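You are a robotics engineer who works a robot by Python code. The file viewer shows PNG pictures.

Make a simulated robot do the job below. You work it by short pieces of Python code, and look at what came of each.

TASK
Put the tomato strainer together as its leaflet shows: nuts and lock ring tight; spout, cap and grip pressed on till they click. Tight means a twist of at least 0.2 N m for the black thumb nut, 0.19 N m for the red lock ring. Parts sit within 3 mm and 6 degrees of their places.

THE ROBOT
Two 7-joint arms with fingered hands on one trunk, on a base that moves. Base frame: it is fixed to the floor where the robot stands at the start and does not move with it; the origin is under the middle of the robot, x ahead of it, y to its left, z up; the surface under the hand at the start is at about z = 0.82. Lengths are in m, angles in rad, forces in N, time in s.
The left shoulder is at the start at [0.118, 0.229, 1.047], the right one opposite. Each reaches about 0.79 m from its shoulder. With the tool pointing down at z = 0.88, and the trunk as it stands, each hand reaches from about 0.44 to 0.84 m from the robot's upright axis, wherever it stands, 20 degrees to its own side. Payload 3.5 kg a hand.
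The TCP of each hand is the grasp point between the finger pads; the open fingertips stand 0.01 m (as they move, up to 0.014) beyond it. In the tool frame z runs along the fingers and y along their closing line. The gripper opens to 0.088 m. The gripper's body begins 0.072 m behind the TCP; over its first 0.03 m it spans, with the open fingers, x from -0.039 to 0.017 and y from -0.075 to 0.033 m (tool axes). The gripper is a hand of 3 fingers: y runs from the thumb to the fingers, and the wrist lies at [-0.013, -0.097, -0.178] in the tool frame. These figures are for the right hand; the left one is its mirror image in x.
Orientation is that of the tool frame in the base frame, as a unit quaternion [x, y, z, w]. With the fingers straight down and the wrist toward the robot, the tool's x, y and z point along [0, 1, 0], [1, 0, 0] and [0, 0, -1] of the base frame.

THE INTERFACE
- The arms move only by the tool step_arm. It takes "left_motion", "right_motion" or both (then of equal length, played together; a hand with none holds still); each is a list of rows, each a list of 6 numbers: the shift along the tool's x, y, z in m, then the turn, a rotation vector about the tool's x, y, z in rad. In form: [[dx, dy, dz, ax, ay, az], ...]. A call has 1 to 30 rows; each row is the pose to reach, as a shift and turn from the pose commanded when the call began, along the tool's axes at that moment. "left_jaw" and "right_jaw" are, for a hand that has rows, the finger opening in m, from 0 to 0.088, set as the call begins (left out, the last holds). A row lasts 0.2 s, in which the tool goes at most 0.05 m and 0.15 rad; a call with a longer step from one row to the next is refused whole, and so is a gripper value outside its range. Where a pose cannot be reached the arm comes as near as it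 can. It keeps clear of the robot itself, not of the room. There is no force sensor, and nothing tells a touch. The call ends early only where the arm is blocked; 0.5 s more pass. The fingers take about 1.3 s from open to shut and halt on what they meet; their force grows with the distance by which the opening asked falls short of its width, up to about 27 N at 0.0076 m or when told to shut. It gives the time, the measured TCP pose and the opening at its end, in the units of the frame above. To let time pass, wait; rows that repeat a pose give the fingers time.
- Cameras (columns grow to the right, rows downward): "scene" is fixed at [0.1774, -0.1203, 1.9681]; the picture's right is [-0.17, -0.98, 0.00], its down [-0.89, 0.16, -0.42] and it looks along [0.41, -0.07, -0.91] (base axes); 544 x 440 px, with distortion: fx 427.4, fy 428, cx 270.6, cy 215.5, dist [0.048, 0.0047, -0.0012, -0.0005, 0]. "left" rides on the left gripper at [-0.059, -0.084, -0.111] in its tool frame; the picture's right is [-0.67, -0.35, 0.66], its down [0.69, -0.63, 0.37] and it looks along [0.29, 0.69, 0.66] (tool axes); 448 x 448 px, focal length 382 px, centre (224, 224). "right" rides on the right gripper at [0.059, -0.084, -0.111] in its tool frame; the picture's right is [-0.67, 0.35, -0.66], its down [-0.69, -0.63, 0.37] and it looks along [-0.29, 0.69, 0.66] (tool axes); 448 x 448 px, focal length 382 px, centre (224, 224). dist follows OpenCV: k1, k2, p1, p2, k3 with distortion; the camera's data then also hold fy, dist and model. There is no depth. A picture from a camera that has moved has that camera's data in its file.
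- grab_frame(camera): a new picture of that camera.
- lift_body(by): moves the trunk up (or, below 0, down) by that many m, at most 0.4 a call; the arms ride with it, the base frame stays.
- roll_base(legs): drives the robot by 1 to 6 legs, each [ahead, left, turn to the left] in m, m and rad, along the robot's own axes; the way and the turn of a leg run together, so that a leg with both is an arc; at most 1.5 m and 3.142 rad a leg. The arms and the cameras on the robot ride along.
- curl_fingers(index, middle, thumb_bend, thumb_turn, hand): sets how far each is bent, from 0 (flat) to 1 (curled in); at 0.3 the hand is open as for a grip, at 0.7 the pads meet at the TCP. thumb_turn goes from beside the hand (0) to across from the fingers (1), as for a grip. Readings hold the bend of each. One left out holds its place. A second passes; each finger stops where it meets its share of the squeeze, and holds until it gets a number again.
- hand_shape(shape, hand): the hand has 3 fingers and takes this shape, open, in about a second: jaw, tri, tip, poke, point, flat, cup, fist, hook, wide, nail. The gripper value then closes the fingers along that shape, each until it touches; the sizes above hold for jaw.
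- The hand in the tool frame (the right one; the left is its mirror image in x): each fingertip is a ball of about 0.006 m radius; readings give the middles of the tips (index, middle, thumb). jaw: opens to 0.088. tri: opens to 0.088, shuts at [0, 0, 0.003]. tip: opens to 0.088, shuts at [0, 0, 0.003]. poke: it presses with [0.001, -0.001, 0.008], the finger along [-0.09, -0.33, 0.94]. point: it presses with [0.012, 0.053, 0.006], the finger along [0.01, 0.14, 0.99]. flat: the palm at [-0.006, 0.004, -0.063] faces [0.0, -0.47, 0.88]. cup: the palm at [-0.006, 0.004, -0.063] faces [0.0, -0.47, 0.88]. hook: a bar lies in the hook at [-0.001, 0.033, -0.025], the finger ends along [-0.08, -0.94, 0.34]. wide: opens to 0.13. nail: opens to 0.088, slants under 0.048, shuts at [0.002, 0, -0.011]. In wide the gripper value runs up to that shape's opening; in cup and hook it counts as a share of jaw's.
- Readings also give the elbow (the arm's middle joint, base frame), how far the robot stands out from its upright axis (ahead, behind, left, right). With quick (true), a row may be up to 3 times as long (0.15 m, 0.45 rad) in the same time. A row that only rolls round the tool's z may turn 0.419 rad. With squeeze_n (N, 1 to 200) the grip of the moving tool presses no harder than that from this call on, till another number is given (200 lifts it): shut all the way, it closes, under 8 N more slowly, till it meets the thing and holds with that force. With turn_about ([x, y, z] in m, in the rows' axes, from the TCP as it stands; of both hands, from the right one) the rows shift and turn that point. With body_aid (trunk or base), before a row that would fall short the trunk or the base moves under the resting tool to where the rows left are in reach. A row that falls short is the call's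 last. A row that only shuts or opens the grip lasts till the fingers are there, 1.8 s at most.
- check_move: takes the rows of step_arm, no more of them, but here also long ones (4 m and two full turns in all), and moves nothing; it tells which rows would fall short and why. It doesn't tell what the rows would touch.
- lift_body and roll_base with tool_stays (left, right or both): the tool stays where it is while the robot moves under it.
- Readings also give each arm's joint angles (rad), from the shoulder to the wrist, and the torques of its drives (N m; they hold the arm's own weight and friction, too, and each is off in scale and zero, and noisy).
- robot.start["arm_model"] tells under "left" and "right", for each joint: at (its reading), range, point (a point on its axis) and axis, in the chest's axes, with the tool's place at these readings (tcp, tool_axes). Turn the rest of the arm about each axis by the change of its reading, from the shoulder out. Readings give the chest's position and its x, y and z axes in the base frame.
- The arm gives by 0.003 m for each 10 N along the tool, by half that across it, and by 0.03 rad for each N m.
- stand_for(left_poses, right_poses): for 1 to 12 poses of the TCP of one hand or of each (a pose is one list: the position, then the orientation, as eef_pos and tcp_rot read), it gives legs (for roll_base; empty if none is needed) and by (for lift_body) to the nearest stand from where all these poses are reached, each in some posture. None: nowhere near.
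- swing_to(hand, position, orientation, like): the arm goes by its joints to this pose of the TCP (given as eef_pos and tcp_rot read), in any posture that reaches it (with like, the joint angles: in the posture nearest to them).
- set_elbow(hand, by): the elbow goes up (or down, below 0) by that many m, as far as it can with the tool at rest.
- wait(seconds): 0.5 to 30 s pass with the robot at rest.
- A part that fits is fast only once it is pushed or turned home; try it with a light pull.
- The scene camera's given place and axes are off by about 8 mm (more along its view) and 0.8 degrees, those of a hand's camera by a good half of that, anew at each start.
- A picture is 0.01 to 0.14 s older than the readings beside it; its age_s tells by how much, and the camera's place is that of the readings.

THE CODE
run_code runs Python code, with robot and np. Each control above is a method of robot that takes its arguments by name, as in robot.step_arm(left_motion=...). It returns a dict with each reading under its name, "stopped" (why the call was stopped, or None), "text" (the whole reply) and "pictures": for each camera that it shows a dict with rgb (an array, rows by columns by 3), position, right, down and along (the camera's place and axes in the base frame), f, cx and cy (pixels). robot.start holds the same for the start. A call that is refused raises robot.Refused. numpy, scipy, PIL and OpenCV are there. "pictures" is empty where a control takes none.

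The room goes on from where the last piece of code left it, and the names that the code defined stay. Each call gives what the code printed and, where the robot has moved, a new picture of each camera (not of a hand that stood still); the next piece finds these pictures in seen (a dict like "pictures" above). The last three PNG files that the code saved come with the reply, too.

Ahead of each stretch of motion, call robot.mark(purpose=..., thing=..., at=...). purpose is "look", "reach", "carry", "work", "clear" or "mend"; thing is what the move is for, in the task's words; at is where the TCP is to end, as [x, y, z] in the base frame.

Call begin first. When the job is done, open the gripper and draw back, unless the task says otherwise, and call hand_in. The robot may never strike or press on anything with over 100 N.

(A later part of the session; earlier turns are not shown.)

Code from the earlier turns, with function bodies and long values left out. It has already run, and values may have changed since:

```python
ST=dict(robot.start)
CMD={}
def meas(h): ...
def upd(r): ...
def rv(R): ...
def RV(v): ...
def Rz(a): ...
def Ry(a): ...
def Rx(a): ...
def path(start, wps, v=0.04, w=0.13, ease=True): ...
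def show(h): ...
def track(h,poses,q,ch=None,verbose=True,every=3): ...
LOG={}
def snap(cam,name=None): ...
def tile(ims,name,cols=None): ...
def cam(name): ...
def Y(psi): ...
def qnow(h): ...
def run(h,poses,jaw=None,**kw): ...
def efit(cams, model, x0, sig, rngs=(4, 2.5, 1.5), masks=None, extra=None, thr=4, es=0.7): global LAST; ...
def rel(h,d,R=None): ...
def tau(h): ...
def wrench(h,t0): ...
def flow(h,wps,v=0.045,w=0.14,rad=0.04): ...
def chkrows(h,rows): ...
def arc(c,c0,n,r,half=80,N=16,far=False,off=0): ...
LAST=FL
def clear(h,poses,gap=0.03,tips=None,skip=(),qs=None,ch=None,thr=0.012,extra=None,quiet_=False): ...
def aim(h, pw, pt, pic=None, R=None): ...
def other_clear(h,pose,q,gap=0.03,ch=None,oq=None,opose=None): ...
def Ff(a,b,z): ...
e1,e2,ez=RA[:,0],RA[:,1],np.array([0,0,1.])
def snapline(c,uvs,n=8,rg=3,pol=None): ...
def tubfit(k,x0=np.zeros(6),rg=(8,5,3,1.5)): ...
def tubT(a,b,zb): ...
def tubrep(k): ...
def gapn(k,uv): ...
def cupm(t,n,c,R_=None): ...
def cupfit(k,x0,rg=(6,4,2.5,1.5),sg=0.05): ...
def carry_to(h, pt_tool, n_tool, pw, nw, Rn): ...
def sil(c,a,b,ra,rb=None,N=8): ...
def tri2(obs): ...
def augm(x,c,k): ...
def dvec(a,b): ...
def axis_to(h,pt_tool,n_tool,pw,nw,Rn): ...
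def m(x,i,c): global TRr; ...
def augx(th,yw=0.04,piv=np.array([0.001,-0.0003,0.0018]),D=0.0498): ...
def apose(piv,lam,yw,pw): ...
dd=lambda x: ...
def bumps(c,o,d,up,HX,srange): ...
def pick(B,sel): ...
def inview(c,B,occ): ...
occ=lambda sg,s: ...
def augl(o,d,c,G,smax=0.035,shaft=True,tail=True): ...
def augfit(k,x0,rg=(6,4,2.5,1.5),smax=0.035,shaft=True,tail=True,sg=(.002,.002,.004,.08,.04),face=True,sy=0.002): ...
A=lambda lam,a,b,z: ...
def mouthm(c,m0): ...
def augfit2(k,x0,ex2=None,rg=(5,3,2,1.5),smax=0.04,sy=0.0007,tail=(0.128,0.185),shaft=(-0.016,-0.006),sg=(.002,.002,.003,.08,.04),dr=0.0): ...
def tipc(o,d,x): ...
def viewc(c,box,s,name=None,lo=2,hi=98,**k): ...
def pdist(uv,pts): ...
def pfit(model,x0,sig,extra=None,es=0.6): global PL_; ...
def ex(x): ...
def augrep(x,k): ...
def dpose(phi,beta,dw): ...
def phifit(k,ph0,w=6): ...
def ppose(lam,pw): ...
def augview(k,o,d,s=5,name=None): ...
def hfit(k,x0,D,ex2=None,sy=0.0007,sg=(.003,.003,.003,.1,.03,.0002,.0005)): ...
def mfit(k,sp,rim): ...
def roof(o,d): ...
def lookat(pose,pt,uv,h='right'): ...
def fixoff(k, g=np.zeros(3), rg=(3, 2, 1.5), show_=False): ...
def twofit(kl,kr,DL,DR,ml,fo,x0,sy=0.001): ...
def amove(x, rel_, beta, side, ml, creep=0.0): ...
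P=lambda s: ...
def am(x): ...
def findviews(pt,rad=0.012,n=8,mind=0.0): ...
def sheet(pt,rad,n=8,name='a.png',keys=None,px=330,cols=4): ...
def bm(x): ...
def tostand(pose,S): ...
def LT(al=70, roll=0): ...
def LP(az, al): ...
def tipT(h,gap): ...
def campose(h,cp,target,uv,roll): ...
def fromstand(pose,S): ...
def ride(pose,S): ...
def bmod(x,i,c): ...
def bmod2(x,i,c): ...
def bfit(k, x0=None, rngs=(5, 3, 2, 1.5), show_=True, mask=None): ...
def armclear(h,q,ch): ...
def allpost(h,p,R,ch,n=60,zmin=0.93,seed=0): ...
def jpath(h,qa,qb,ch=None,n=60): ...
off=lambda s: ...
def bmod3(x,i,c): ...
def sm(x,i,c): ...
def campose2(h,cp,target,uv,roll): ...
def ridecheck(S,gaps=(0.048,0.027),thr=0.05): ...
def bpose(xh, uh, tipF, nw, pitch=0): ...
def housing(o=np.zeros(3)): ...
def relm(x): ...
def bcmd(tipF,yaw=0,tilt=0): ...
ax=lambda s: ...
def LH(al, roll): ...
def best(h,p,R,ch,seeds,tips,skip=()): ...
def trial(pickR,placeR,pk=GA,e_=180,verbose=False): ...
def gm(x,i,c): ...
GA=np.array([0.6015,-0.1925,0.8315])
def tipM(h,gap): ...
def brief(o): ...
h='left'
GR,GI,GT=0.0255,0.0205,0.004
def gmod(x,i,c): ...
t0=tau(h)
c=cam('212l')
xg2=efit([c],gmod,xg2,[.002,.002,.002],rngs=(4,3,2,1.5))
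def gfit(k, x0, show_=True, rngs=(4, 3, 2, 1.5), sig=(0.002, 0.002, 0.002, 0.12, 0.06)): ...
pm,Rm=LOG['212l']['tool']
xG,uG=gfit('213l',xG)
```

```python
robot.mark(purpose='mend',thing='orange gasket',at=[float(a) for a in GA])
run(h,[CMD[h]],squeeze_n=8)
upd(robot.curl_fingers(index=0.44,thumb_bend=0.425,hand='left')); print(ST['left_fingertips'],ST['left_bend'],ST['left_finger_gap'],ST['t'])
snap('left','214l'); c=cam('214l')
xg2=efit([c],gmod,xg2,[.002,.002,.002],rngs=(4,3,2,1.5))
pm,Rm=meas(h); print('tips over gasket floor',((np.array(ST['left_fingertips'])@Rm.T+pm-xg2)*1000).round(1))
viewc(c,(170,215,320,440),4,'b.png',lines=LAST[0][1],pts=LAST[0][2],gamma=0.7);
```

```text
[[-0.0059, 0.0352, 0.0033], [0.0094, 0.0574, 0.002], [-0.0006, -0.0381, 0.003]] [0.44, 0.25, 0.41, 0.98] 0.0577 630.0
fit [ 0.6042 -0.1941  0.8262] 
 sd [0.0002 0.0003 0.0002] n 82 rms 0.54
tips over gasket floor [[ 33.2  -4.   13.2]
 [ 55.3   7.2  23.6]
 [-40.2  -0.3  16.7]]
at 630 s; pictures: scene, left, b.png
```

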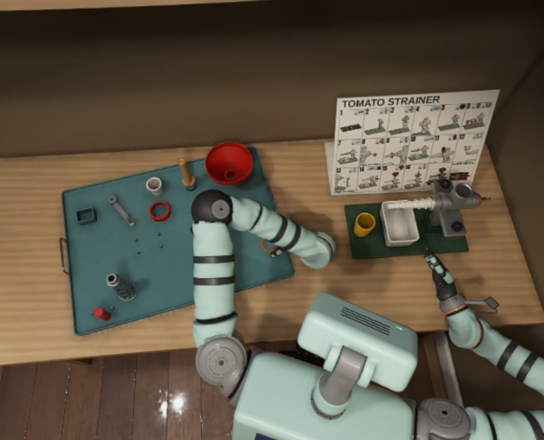

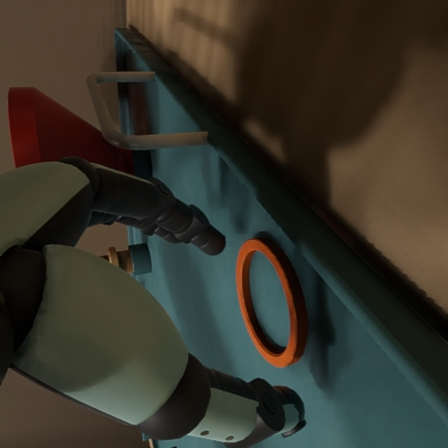

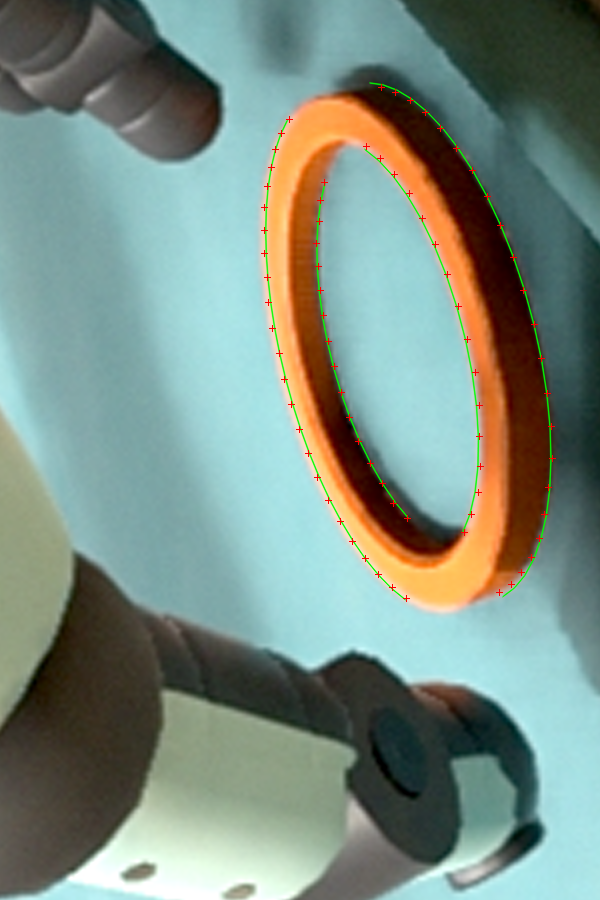

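```python
T_=np.array(ST['left_fingertips']); pt=(T_[0]+T_[2])/2; pt[1]=-0.0005
Rn=RV(np.array([0,-1,0])*np.radians(1.65))@CMD[h][1]
g=aim(h,xg2+ez*0.0070,pt,R=Rn)
t0=tau(h)
run(h,path(CMD[h],[g],0.005)); print(wrench(h,t0).round(1))
snap('left','215l'); c=cam('215l')
xg2=efit([c],gmod,xg2,[.002,.002,.002],rngs=(4,3,2,1.5))
pm,Rm=meas(h); print(ST['left_fingertips'],'tips over gasket floor',((np.array(ST['left_fingertips'])@Rm.T+pm-xg2)*1000).round(1))
viewc(c,(170,215,320,440),4,'b.png',lines=LAST[0][1],pts=LAST[0][2],gamma=0.7);
```

```text
[-0.  -0.1  1.4  0.   0.1  0.1]
fit [ 0.6043 -0.1944  0.8254] 
 sd [0.0002 0.0003 0.0002] n 81 rms 0.47
[[-0.0059, 0.0352, 0.0033], [0.0094, 0.0574, 0.002], [-0.0006, -0.0381, 0.003]] tips over gasket floor [[ 36.5  -2.    6.4]
 [ 58.4   9.3  17.5]
 [-36.9   1.7   7.8]]
at 631 s; pictures: scene, left, b.png
```

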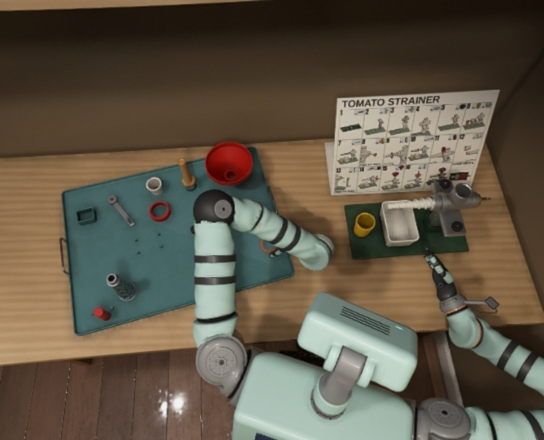

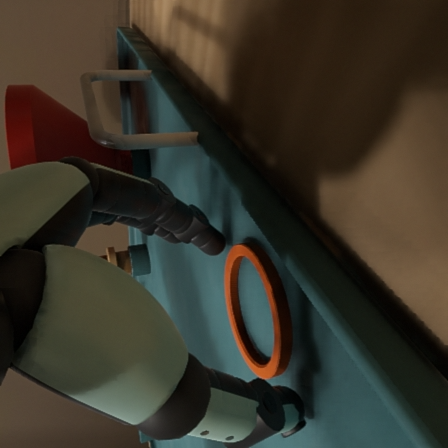

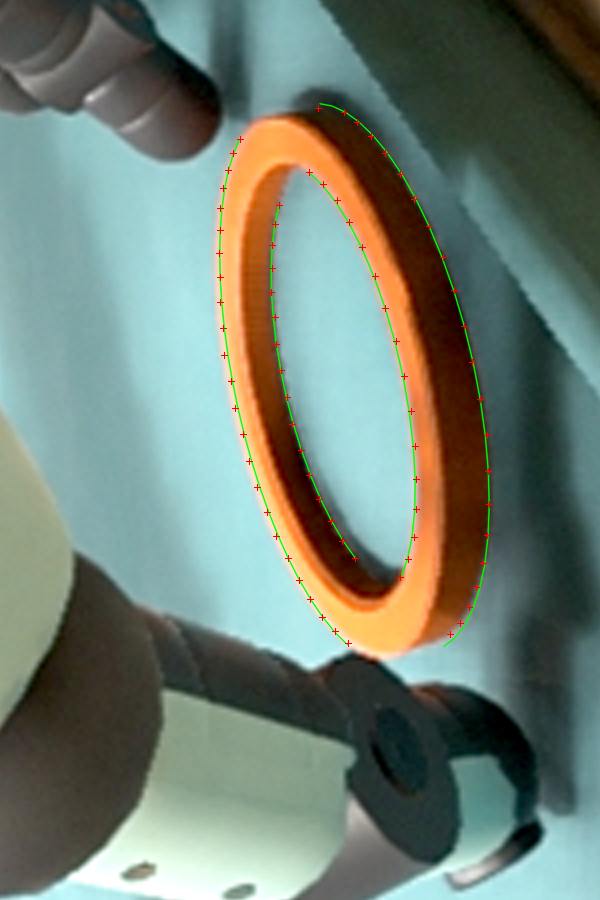

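```python
run(h,[rel(h,np.array([0,0,-0.0007]))])
upd(robot.curl_fingers(index=0.7,thumb_bend=0.7,hand='left')); print(ST['left_fingertips'],ST['left_bend'],ST['left_finger_gap'],ST['t'],wrench(h,t0).round(1))
snap('left','216l'); c=cam('216l')
xg2=efit([c],gmod,xg2,[.002,.002,.002],rngs=(4,3,2,1.5))
pm,Rm=meas(h); print('tips over gasket floor',((np.array(ST['left_fingertips'])@Rm.T+pm-xg2)*1000).round(1))
viewc(c,(170,215,320,440),4,'b.png',lines=LAST[0][1],pts=LAST[0][2],gamma=0.7);
```

```text
[[-0.0056, 0.03, 0.0042], [0.0094, 0.0574, 0.002], [-0.0003, -0.0226, 0.0045]] [0.47, 0.25, 0.61, 1.0] 0.0384 632.8 [-1.  -0.9  5.6  0.4 -0.2  0.2]
fit [ 0.6042 -0.1946  0.8266] 
 sd [0.0003 0.0004 0.0002] n 77 rms 0.56
tips over gasket floor [[ 29.6  -1.5   6.9]
 [ 56.6   9.   18.7]
 [-23.1   2.6   8.3]]
at 633 s; pictures: scene, left, b.png
```

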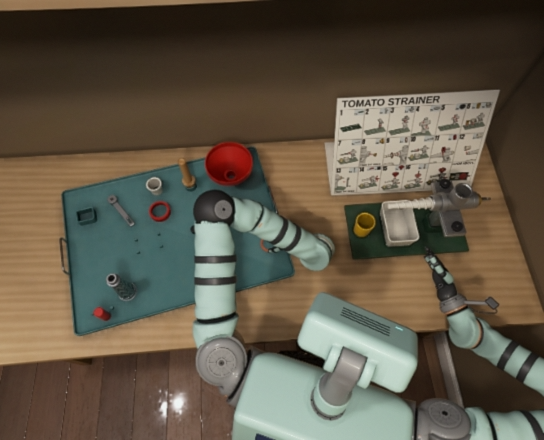

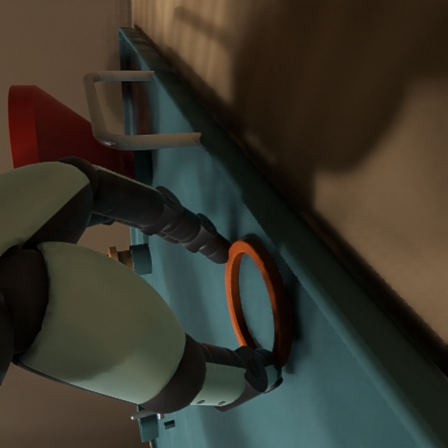

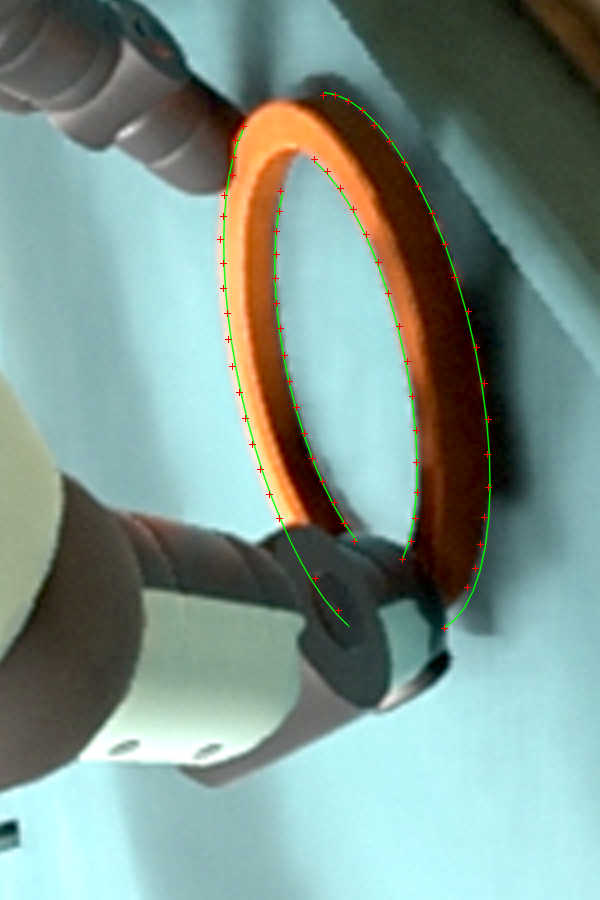

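```python
for k in LOG:
    if k.endswith('r') and 'tips' in LOG[k] and k[:-1].isdigit() and 54<=int(k[:-1])<=100:
        t=LOG[k]['tips']
        if t[0,2]<0.001: print(k,(t*1000).round(1).tolist(),'z %.4f'%LOG[k]['tool'][0][2],end=' | ')
ks=[k for k in ['59r','60r','61r','62r','63r','64r','65r','66r'] if k in LOG]
tile([viewc(cam(k),(130,200,330,420),2,None,gamma=0.7) for k in ks],'a.png',4)
```

```text
66r [[1.8, 19.2, -10.8], [-7.0, -3.6, -39.6], [1.2, -21.2, -12.6]] z 0.8311 | 67r [[0.8, 20.4, -10.4], [-7.5, -2.8, -38.9], [1.3, -21.1, -11.1]] z 0.8320 | 68r [[0.8, 20.4, -10.4], [-7.5, -2.8, -38.9], [0.8, -20.1, -12.6]] z 0.8256 | 69r [[3.4, 12.4, -11.1], [-6.7, -2.7, -41.2], [2.9, -15.0, -12.4]] z 0.8261 | 70r [[1.6, 12.3, -11.3], [-7.0, -3.1, -46.2], [0.6, -14.8, -12.1]] z 0.8265 | 71r [[2.8, 11.1, -11.2], [-7.5, -3.0, -44.0], [2.2, -15.2, -11.8]] z 0.8268 | 72r [[0.8, 18.8, -11.1], [-7.0, -2.6, -40.8], [0.6, -20.9, -13.5]] z 0.8265 | 73r [[2.0, 12.5, -11.1], [-6.8, -3.2, -47.7], [1.0, -14.4, -12.3]] z 0.8263 | 75r [[1.9, 11.4, -9.9], [-7.2, -2.6, -45.3], [2.5, -14.4, -11.5]] z 0.9762 | 76r [[1.9, 11.4, -9.9], [-7.2, -2.6, -45.3], [2.5, -14.4, -11.5]] z 0.9701 | 77r [[1.9, 11.4, -9.9], [-7.2, -2.6, -45.3], [2.5, -14.4, -11.5]] z 0.9672 | 78r [[0.6, 19.8, -10.1], [-7.8, -2.8, -39.3], [1.8, -19.4, -12.1]] z 0.9915 | 80r [[0.6, 19.8, -10.1], [-7.8, -2.8, -39.3], [1.8, -19.4, -12.1]] z 0.8611 | 81r [[0.6, 19.8, -10.1], [-7.8, -2.8, -39.3], [1.8, -19.4, -12.1]] z 0.8256 | 82r [[1.5, 20.3, -11.3], [-7.8, -2.8, -39.3], [1.8, -19.4, -12.1]] z 0.8214 | 83r [[1.8, 12.0, -9.9], [-7.3, -3.1, -44.9], [1.7, -15.0, -11.7]] z 0.8448 | 84r [[1.3, 10.6, -9.8], [-7.3, -3.1, -44.9], [1.7, -15.0, -11.7]] z 1.0840 | 85r [[4.3, 1.2, -9.4], [-7.3, -2.8, -43.7], [1.9, -5.6, -12.3]] z 0.9753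 | 88r [[2.5, 18.1, -11.1], [-7.5, -2.4, -40.8], [0.4, -21.4, -12.4]] z 0.8311 | 89r [[1.1, 19.8, -11.2], [-7.5, -3.2, -38.6], [0.4, -21.4, -12.4]] z 0.8274 | 90r [[2.7, 11.7, -10.6], [-7.1, -2.5, -48.3], [1.6, -15.5, -11.8]] z 0.8439 | 91r [[2.7, 11.7, -10.6], [-7.2, -2.1, -46.6], [2.3, -14.8, -11.2]] z 0.9770 | 92r [[2.7, 11.7, -10.6], [-8.2, -2.1, -45.1], [2.3, -14.8, -11.2]] z 0.9722 | 93r [[2.7, 11.7, -10.6], [-8.2, -2.1, -45.1], [2.1, -14.0, -12.1]] z 0.9637 | 94r [[0.8, 20.2, -11.2], [-6.3, -3.2, -39.9], [1.2, -20.6, -10.7]] z 0.9926 |
at 633 s; pictures: a.png
```

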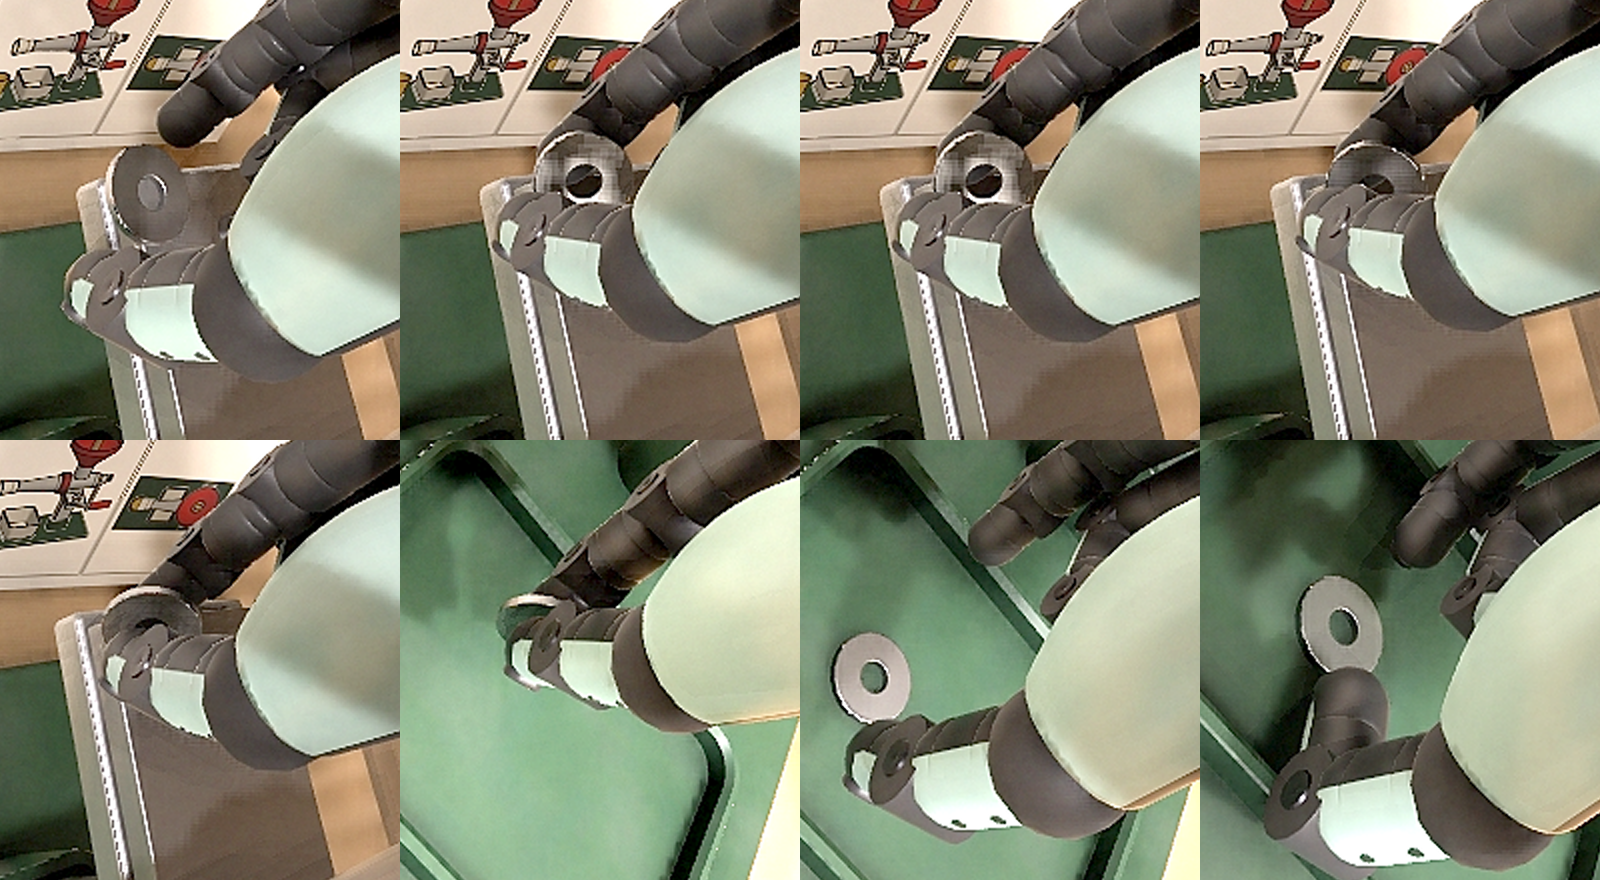

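```python
p0,R0=CMD[h]; Rn=Y(-12)
up=(np.r_[xg2[:2],0.862],Rn)
W=path(CMD[h],[(p0+[0,0,0.015],R0),up],0.02,0.12)
qs,es=track(h,W,qnow(h),every=3); chkrows(h,W)
robot.mark(purpose='mend',thing='orange gasket',at=[float(a) for a in up[0]])
run(h,W,squeeze_n=200)
upd(robot.hand_shape(shape='nail',hand='left')); print(ST['left_fingertips'],ST['left_finger_gap'])
run(h,[rel(h,np.array([0,0,-0.012]))]*2,jaw=0.058); show(h); print(ST['left_fingertips'],ST['left_finger_gap'],ST['left_bend'])
snap('left','217l'); viewc(cam('217l'),(120,180,380,448),3.3,'b.png',gamma=0.7);
```

```text
0 [ 0.6042 -0.1926  0.8479] [ 2.31  0.89 -2.08  2.15  2.16 -2.15  2.64] err 0.0000 elbow [ 0.57 -0.08  1.17]
3 [ 0.6042 -0.1935  0.8567] [ 2.26  1.17 -1.94  2.33  1.89 -1.97  2.53] err 0.0000 elbow [0.57 0.01 1.16]
6 [ 0.6042 -0.1945  0.8613] [ 2.02  1.49 -1.67  2.48  1.57 -1.71  2.32] err 0.0000 elbow [0.56 0.1  1.12]
7 [ 0.6042 -0.1946  0.862 ] [ 1.96  1.53 -1.62  2.49  1.53 -1.65  2.28] err 0.0000 elbow [0.55 0.11 1.12]
left 8 rows: every row is in reach
[[0.0005, 0.0484, 0.0021], [0.0079, -0.0029, -0.0374], [0.0003, -0.05, 0.0021]] 0.0869
left t 636.8 pos [ 0.6022 -0.1936  0.8506] err [-2.0162  1.0353  0.6   ] rot err [-0.1611  0.0169 -0.0901] gap 0.0638 
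   q [1.909, 1.525, -1.595, 2.496, 1.487, -1.655, 2.292] tau [8.8, 2.47, 4.8, -1.14, -0.28, -0.12, -0.04]
[[0.0, 0.0345, -0.0017], [0.0085, -0.003, -0.0404], [-0.002, -0.0326, 0.002]] 0.0638 [0.47, 0.93, 0.33, 1.0]
at 637 s; pictures: scene, left, b.png
```

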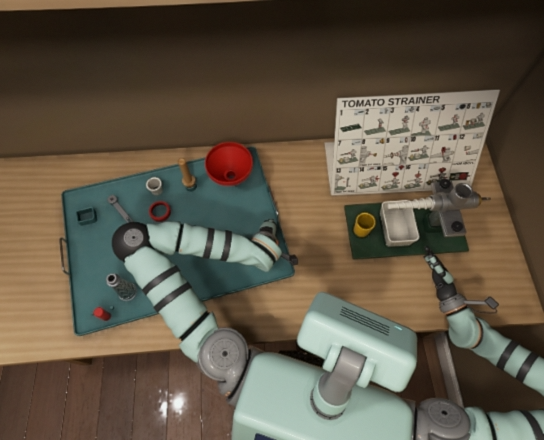

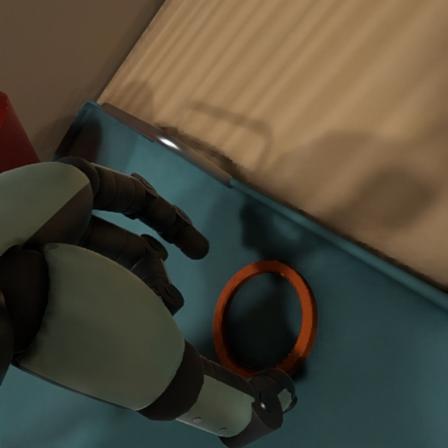

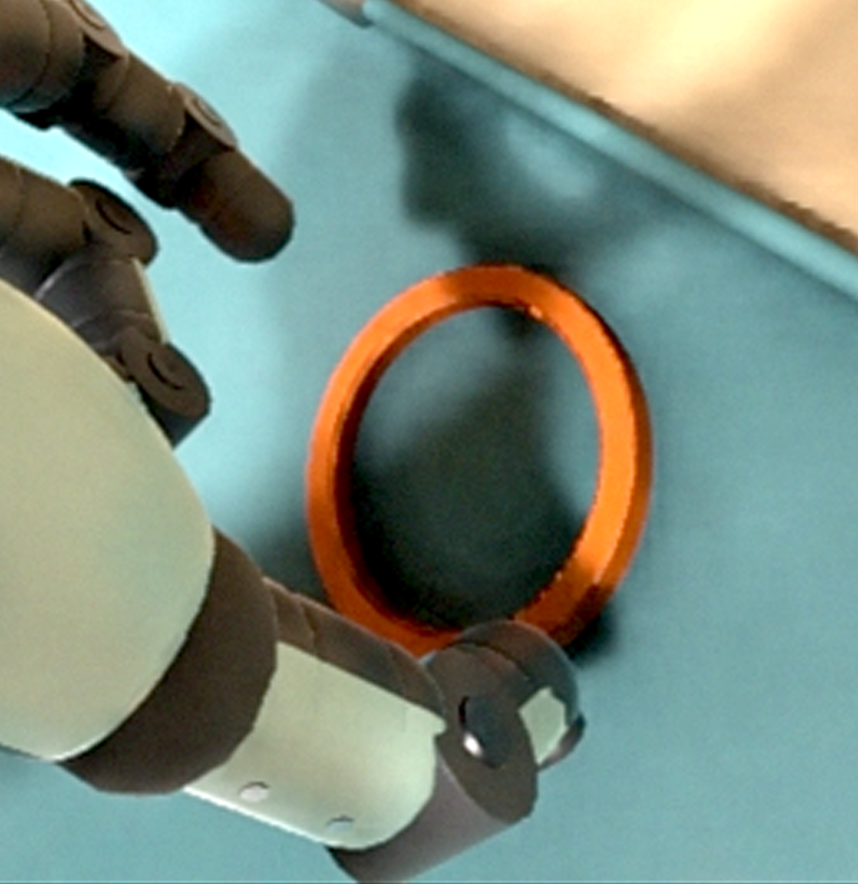

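```python
run(h,[CMD[h]],jaw=0.054); print(ST['t'],ST['left_fingertips'],ST['left_finger_gap'],ST['left_bend'])
snap('left','218l'); viewc(cam('218l'),(120,180,380,448),3.3,'b.png',gamma=0.7);
```

```text
637.7 [[-0.0006, 0.0295, -0.0071], [0.0073, -0.0033, -0.0406], [-0.0002, -0.0319, -0.0063]] 0.0547 [0.53, 0.93, 0.38, 1.0]
at 638 s; pictures: scene, left, b.png
```

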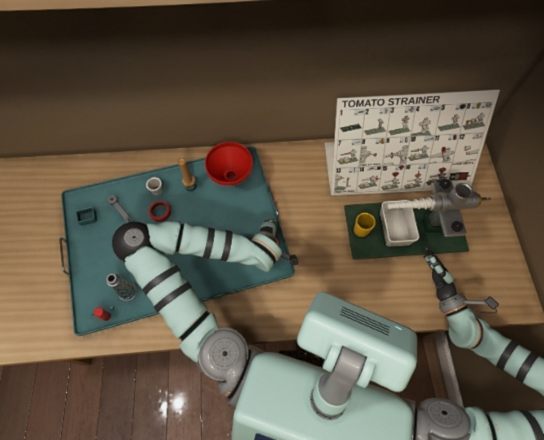

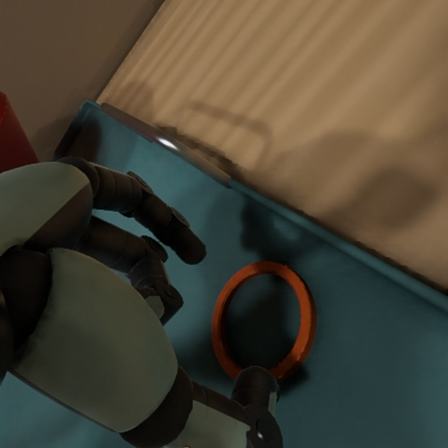

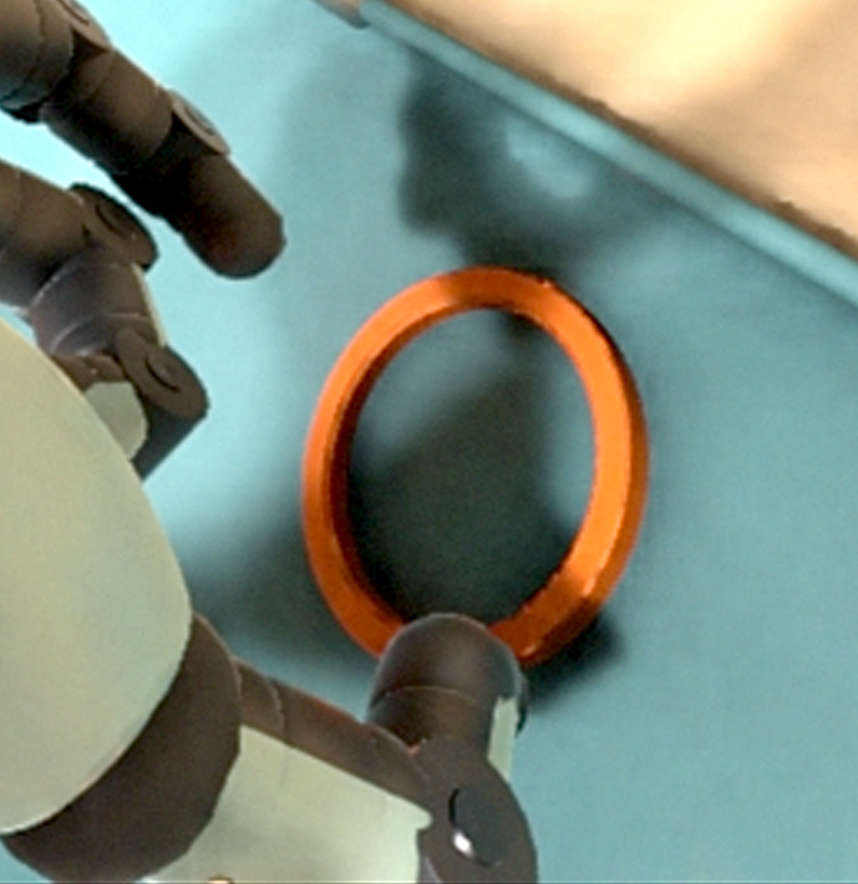

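```python
c=cam('218l')
def gmod(x,i,c):
    o=np.array(x[:3]); T=o+ez*GT
    return [arc(c,T,ez,GR,95,30,far=True),arc(c,o,ez,GR,45,16,off=-50),arc(c,T,ez,GI,40,12,off=-50),arc(c,o,ez,GI,70,20,far=True)]
xg2=efit([c],gmod,np.r_[0.6042,-0.1944,0.8256],[.002,.002,.001],rngs=(4,3,2,1.5))
viewc(c,(190,240,340,400),5,'a.png',lines=LAST[0][1],pts=LAST[0][2],gamma=0.7)
T_=np.array(ST['left_fingertips']); pt=(T_[0]+T_[2])/2; pt[1]=-0.0016
Rn=CMD[h][1]@Rx(-1.5)
g=aim(h,xg2+ez*0.0105,pt,R=Rn)
run(h,path(CMD[h],[g],0.008)); t0=tau(h)
snap('left','219l'); c=cam('219l')
xg2=efit([c],gmod,xg2,[.002,.002,.002],rngs=(4,3,2,1.5))
pm,Rm=meas(h); print(ST['left_fingertips'],'tips over gasket floor',((np.array(ST['left_fingertips'])@Rm.T+pm-xg2)@Rz(-12)*1000).round(1))
viewc(c,(150,215,320,440),4,'b.png',lines=LAST[0][1],pts=LAST[0][2],gamma=0.7);
```

```text
fit [ 0.6052 -0.1932  0.8252] 
 sd [0.0002 0.0002 0.0003] n 69 rms 0.57
fit [ 0.606  -0.1942  0.8258] 
 sd [0.0002 0.0001 0.0002] n 73 rms 0.57
[[-0.0011, 0.032, -0.0069], [0.0073, -0.0033, -0.0406], [-0.0002, -0.0339, -0.0077]] tips over gasket floor [[ 34.6  -0.5  11.5]
 [ -1.5   7.9  44.4]
 [-31.3   0.5  10.8]]
at 639 s; pictures: scene, left, a.png, b.png
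```

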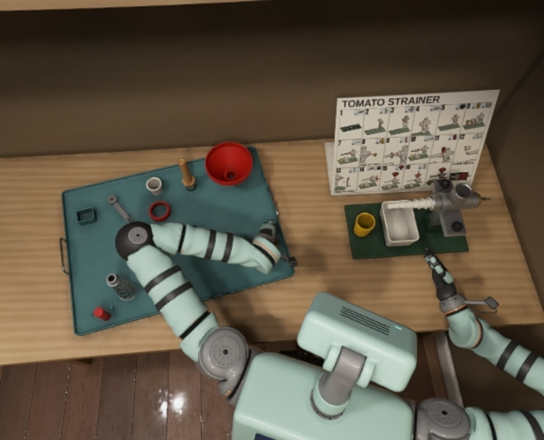

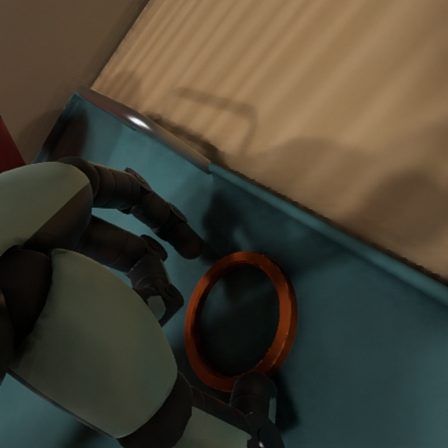

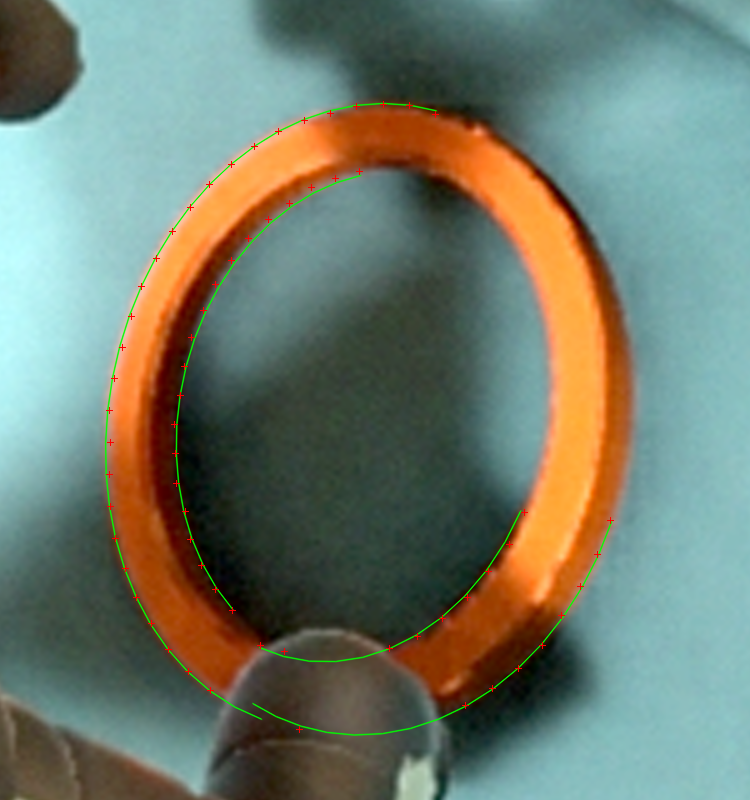

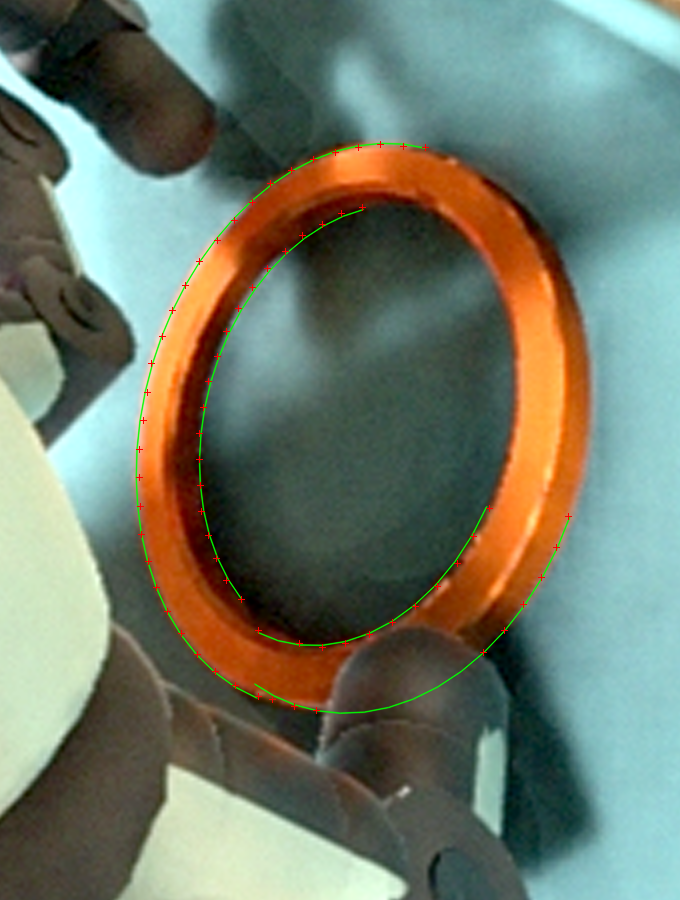

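```python
yv=CMD[h][1][:,1]
run(h,[rel(h,-yv*0.0014+np.array([0,0,z])) for z in (-0.002,-0.0048)]); print(wrench(h,t0).round(1),ST['left_fingertips'])
run(h,[rel(h,np.array([0,0,-0.0004*k])) for k in range(1,7)],jaw=0.0,squeeze_n=5); print(ST['t'],wrench(h,t0).round(1),ST['left_fingertips'],ST['left_finger_gap'])
snap('left','220l'); c=cam('220l')
xg2=efit([c],gmod,xg2,[.002,.002,.002],rngs=(4,3,2,1.5))
pm,Rm=meas(h); print('tips over gasket floor',((np.array(ST['left_fingertips'])@Rm.T+pm-xg2)@Rz(-12)*1000).round(1))
viewc(c,(150,215,320,440),4,'b.png',lines=LAST[0][1],pts=LAST[0][2],gamma=0.7);
```

```text
[-2.2  2.2  7.1 -0.3  0.1 -0.1] [[-0.0011, 0.032, -0.0069], [0.0073, -0.0033, -0.0406], [-0.0002, -0.0339, -0.0077]]
641.5 [-2.2  3.6  6.6 -0.2 -0.1 -0. ] [[-0.0005, 0.0286, -0.0112], [0.0074, -0.0028, -0.0478], [0.0, -0.0267, -0.0107]] 0.0438
fit [ 0.6059 -0.1931  0.8258] 
 sd [0.0002 0.0002 0.0003] n 42 rms 0.65
tips over gasket floor [[ 30.4  -1.   11.5]
 [ -1.9   6.9  47.3]
 [-24.9  -0.5   9.6]]
at 642 s; pictures: scene, left, b.png
```

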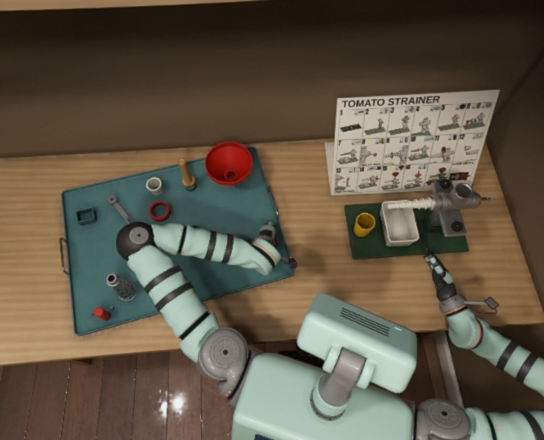

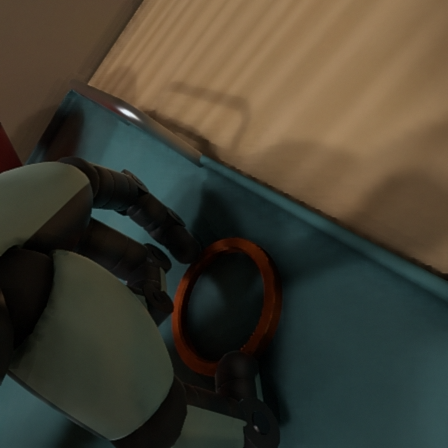

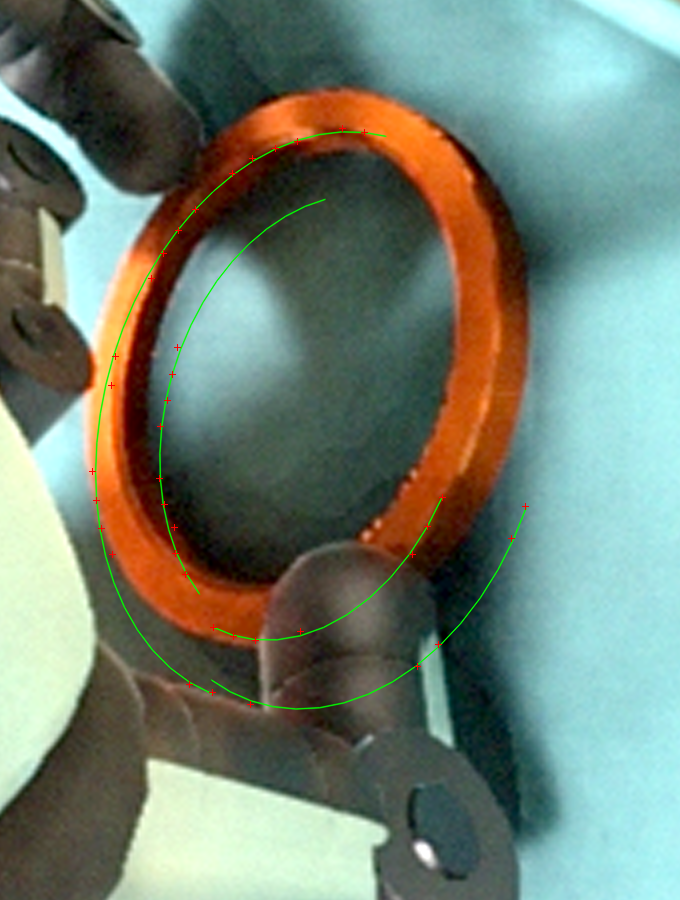

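```python
robot.mark(purpose='carry',thing='orange gasket',at=[float(a) for a in Ff(0,155,22)])
run(h,[rel(h,np.array([0,0,z])) for z in (0.006,0.014)]); print(ST['left_fingertips'],ST['left_finger_gap'],ST['t'])
snap('left','221l')
def gfit(k,x0,show_=True,rngs=(5,3,2,1.5),sig=(.002,.002,.002,.1,.08),name='b.png'):
    c=cam(k); p,R=LOG[k]['tool']
    def ax(x): return Ry(np.degrees(x[3]))@Rx(np.degrees(x[4]))@ez
    def m(x,i,c):
        o=p+R@x[:3]; n=R@ax(x); T=o-n*GT
        return [arc(c,T,n,GR,95,30,far=True),arc(c,o,n,GR,45,16,off=50),arc(c,T,n,GI,40,12,off=50),arc(c,o,n,GI,70,20,far=True)]
    x=efit([c],m,x0,sig,rngs=rngs)
    if show_: viewc(c,(150,215,320,410),4.5,name,lines=LAST[0][1],pts=LAST[0][2],gamma=0.7)
    T=np.array(LOG[k]['tips']); print('angles',np.degrees(x[3:]).round(1),'tips behind front face',(-(T[[0,2]]-x[:3])@ax(x)*1000).round(1)); return x,ax(x)
xG0,uG=gfit('220l',[0,0.001,-0.002,0,0],name='a.png')
xG,uG=gfit('221l',xG0)
```

```text
[[-0.0003, 0.0301, -0.0112], [0.0074, -0.0028, -0.0478], [0.0, -0.0267, -0.0107]] 0.0438 642.4
fit [-0.0004  0.0028 -0.0008  0.0023  0.0141] 
 sd [0.0003 0.0002 0.0003 0.0068 0.0062] n 70 rms 0.51
angles [0.1 0.8] tips behind front face [10.8  9.5]
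fit [-0.0005  0.0034  0.0002  0.0687  0.0048] 
 sd [0.0003 0.0003 0.0003 0.0092 0.007 ] n 73 rms 0.73
angles [3.9 0.3] tips behind front face [11.5 10.7]
at 642 s; pictures: scene, left, a.png, b.png
```

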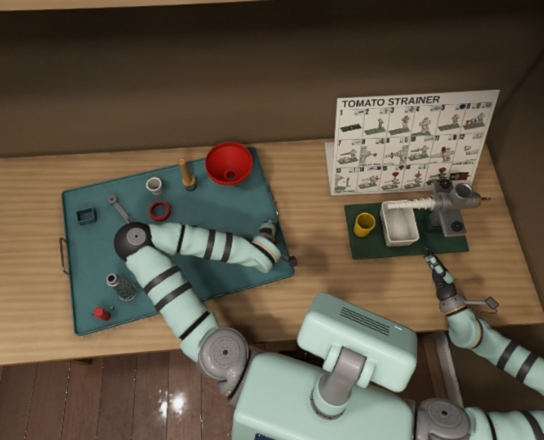

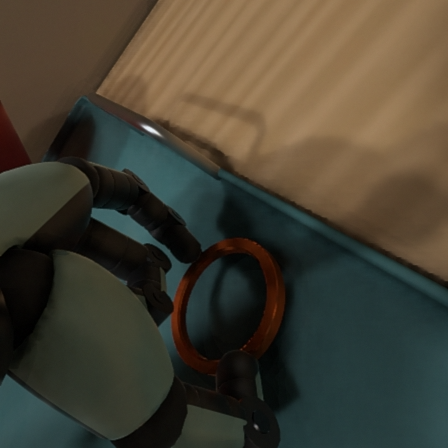

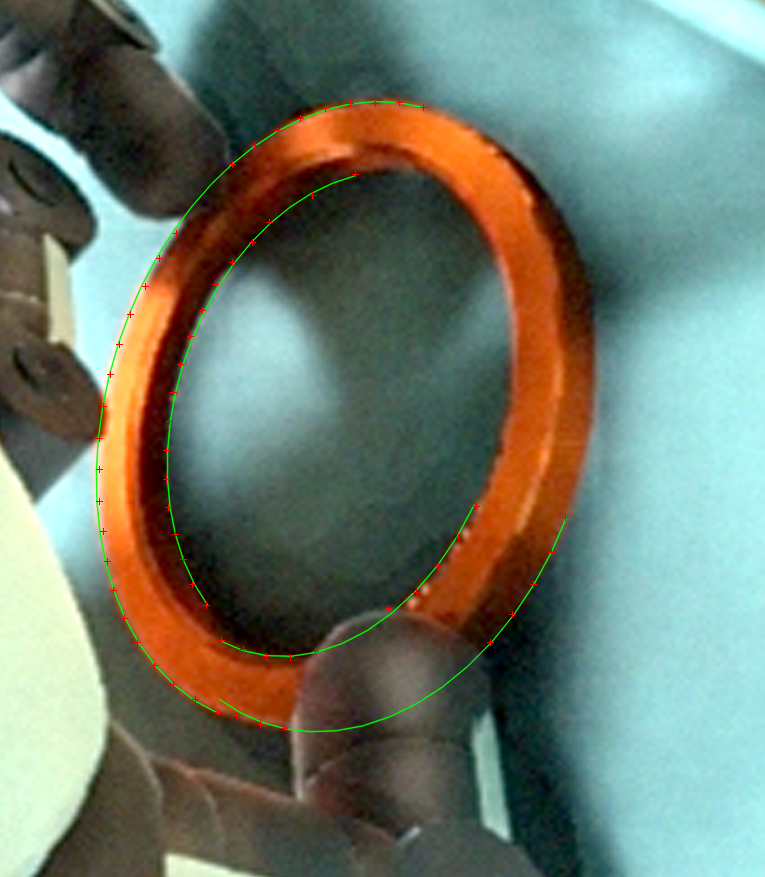

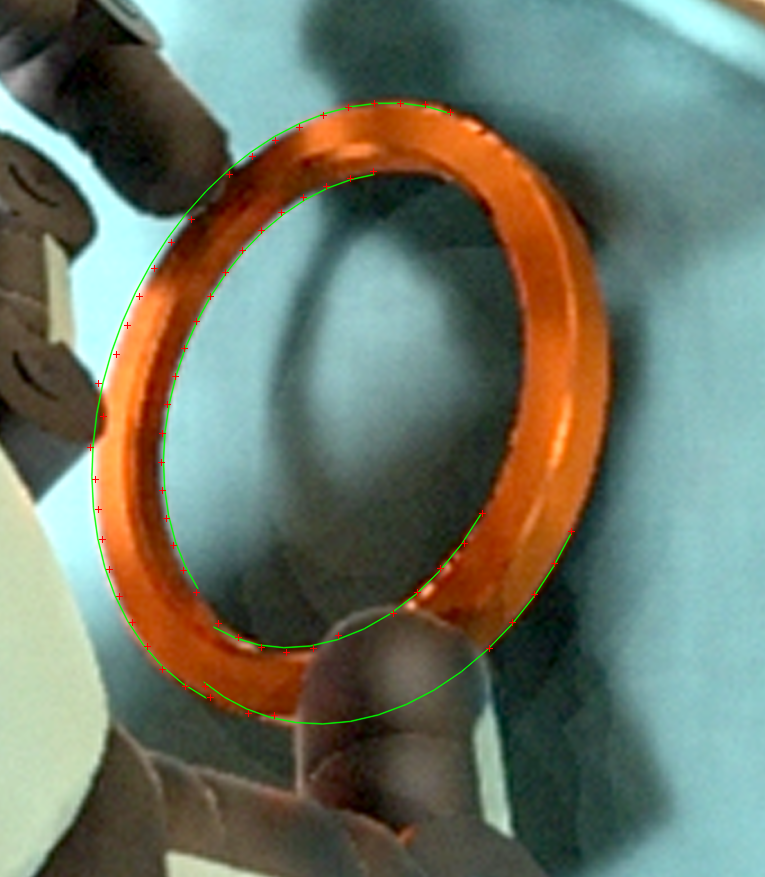

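```python
Rp=LH(-28,-72); cG=xG[:3]-uG*0.002
preT=(Ff(0.5,192,28)-Rp@cG,Rp); onT=(Ff(0.5,156,27)-Rp@cG,Rp)
p0,R0=CMD[h]
W=flow(h,[(p0+np.array([0,-0.02,0.05]),R0@RV(0.12*rv(R0.T@Rp))),(preT[0]+e2*0.05,R0@RV(0.9*rv(R0.T@Rp))),preT],v=0.048,w=0.145,rad=0.04)
qs,es=track(h,W+[onT],qnow(h),every=2); clear(h,W,tips=np.array(ST['left_fingertips']),qs=qs[:-1],thr=0.03); chkrows(h,W+[onT]); print(len(W))
print(other_clear('left',onT,qs[-1],0.05))
```

```text
0 [ 0.6076 -0.2023  0.858 ] [ 1.87  1.54 -1.54  2.49  1.47 -1.62  2.3 ] err 0.0000 elbow [0.55 0.12 1.1 ]
2 [ 0.6051 -0.2576  0.906 ] [ 1.91  1.5  -1.4   2.39  1.59 -1.49  2.34] err 0.0000 elbow [0.56 0.1  1.11]
4 [ 0.6015 -0.3211  0.9352] [ 1.88  1.39 -1.31  2.29  1.57 -1.36  2.47] err 0.0000 elbow [0.57 0.08 1.11]
6 [ 0.598  -0.3846  0.9644] [ 1.83  1.26 -1.21  2.18  1.47 -1.26  2.63] err 0.0000 elbow [0.59 0.04 1.09]
8 [ 0.5922 -0.459   0.9848] [ 1.73  1.03 -1.09  2.05  1.29 -1.23  2.83] err 0.0000 elbow [ 0.6  -0.01  1.05]
10 [ 0.5862 -0.5143  0.9838] [ 1.66  0.8  -0.97  1.89  1.22 -1.34  2.83] err 0.0000 elbow [ 0.6  -0.07  1.01]
clear: [(22.1, 'handleR', 0, 'indextip')]
left 11 rows: every row is in reach
10
(np.float64(0.094), 'thumbtip', 'middletip')
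at 642 s; pictures: scene
```

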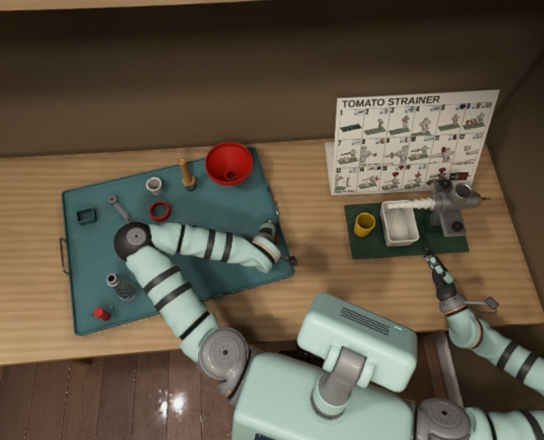

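```python
run(h,W); show(h); print(ST['left_fingertips'],ST['left_finger_gap'],ST['left_elbow'])
snap('left','222l'); snap('right','222r')
viewc(cam('222l'),(130,150,400,420),3.3,'a.png',gamma=0.7,grid=20)
viewc(cam('222r'),(100,180,300,380),4.5,'b.png',gamma=0.7,grid=20);
```

```text
left t 644.9 pos [ 0.5871 -0.4791  0.9853] err [-2.9839 -0.5482  0.5434] rot err [ 0.061   0.2838 -0.2282] gap 0.0281 
   q [1.864, 1.016, -1.258, 2.012, 1.213, -1.1, 2.929] tau [12.59, 3.92, 6.48, -0.97, -0.39, 0.11, -0.01]
[[-0.0017, 0.0174, -0.01], [0.0068, -0.0032, -0.04], [-0.0016, -0.0212, -0.0113]] 0.0281 [0.6003, -0.0279, 1.0808]
at 646 s; pictures: scene, left, a.png, b.png
```

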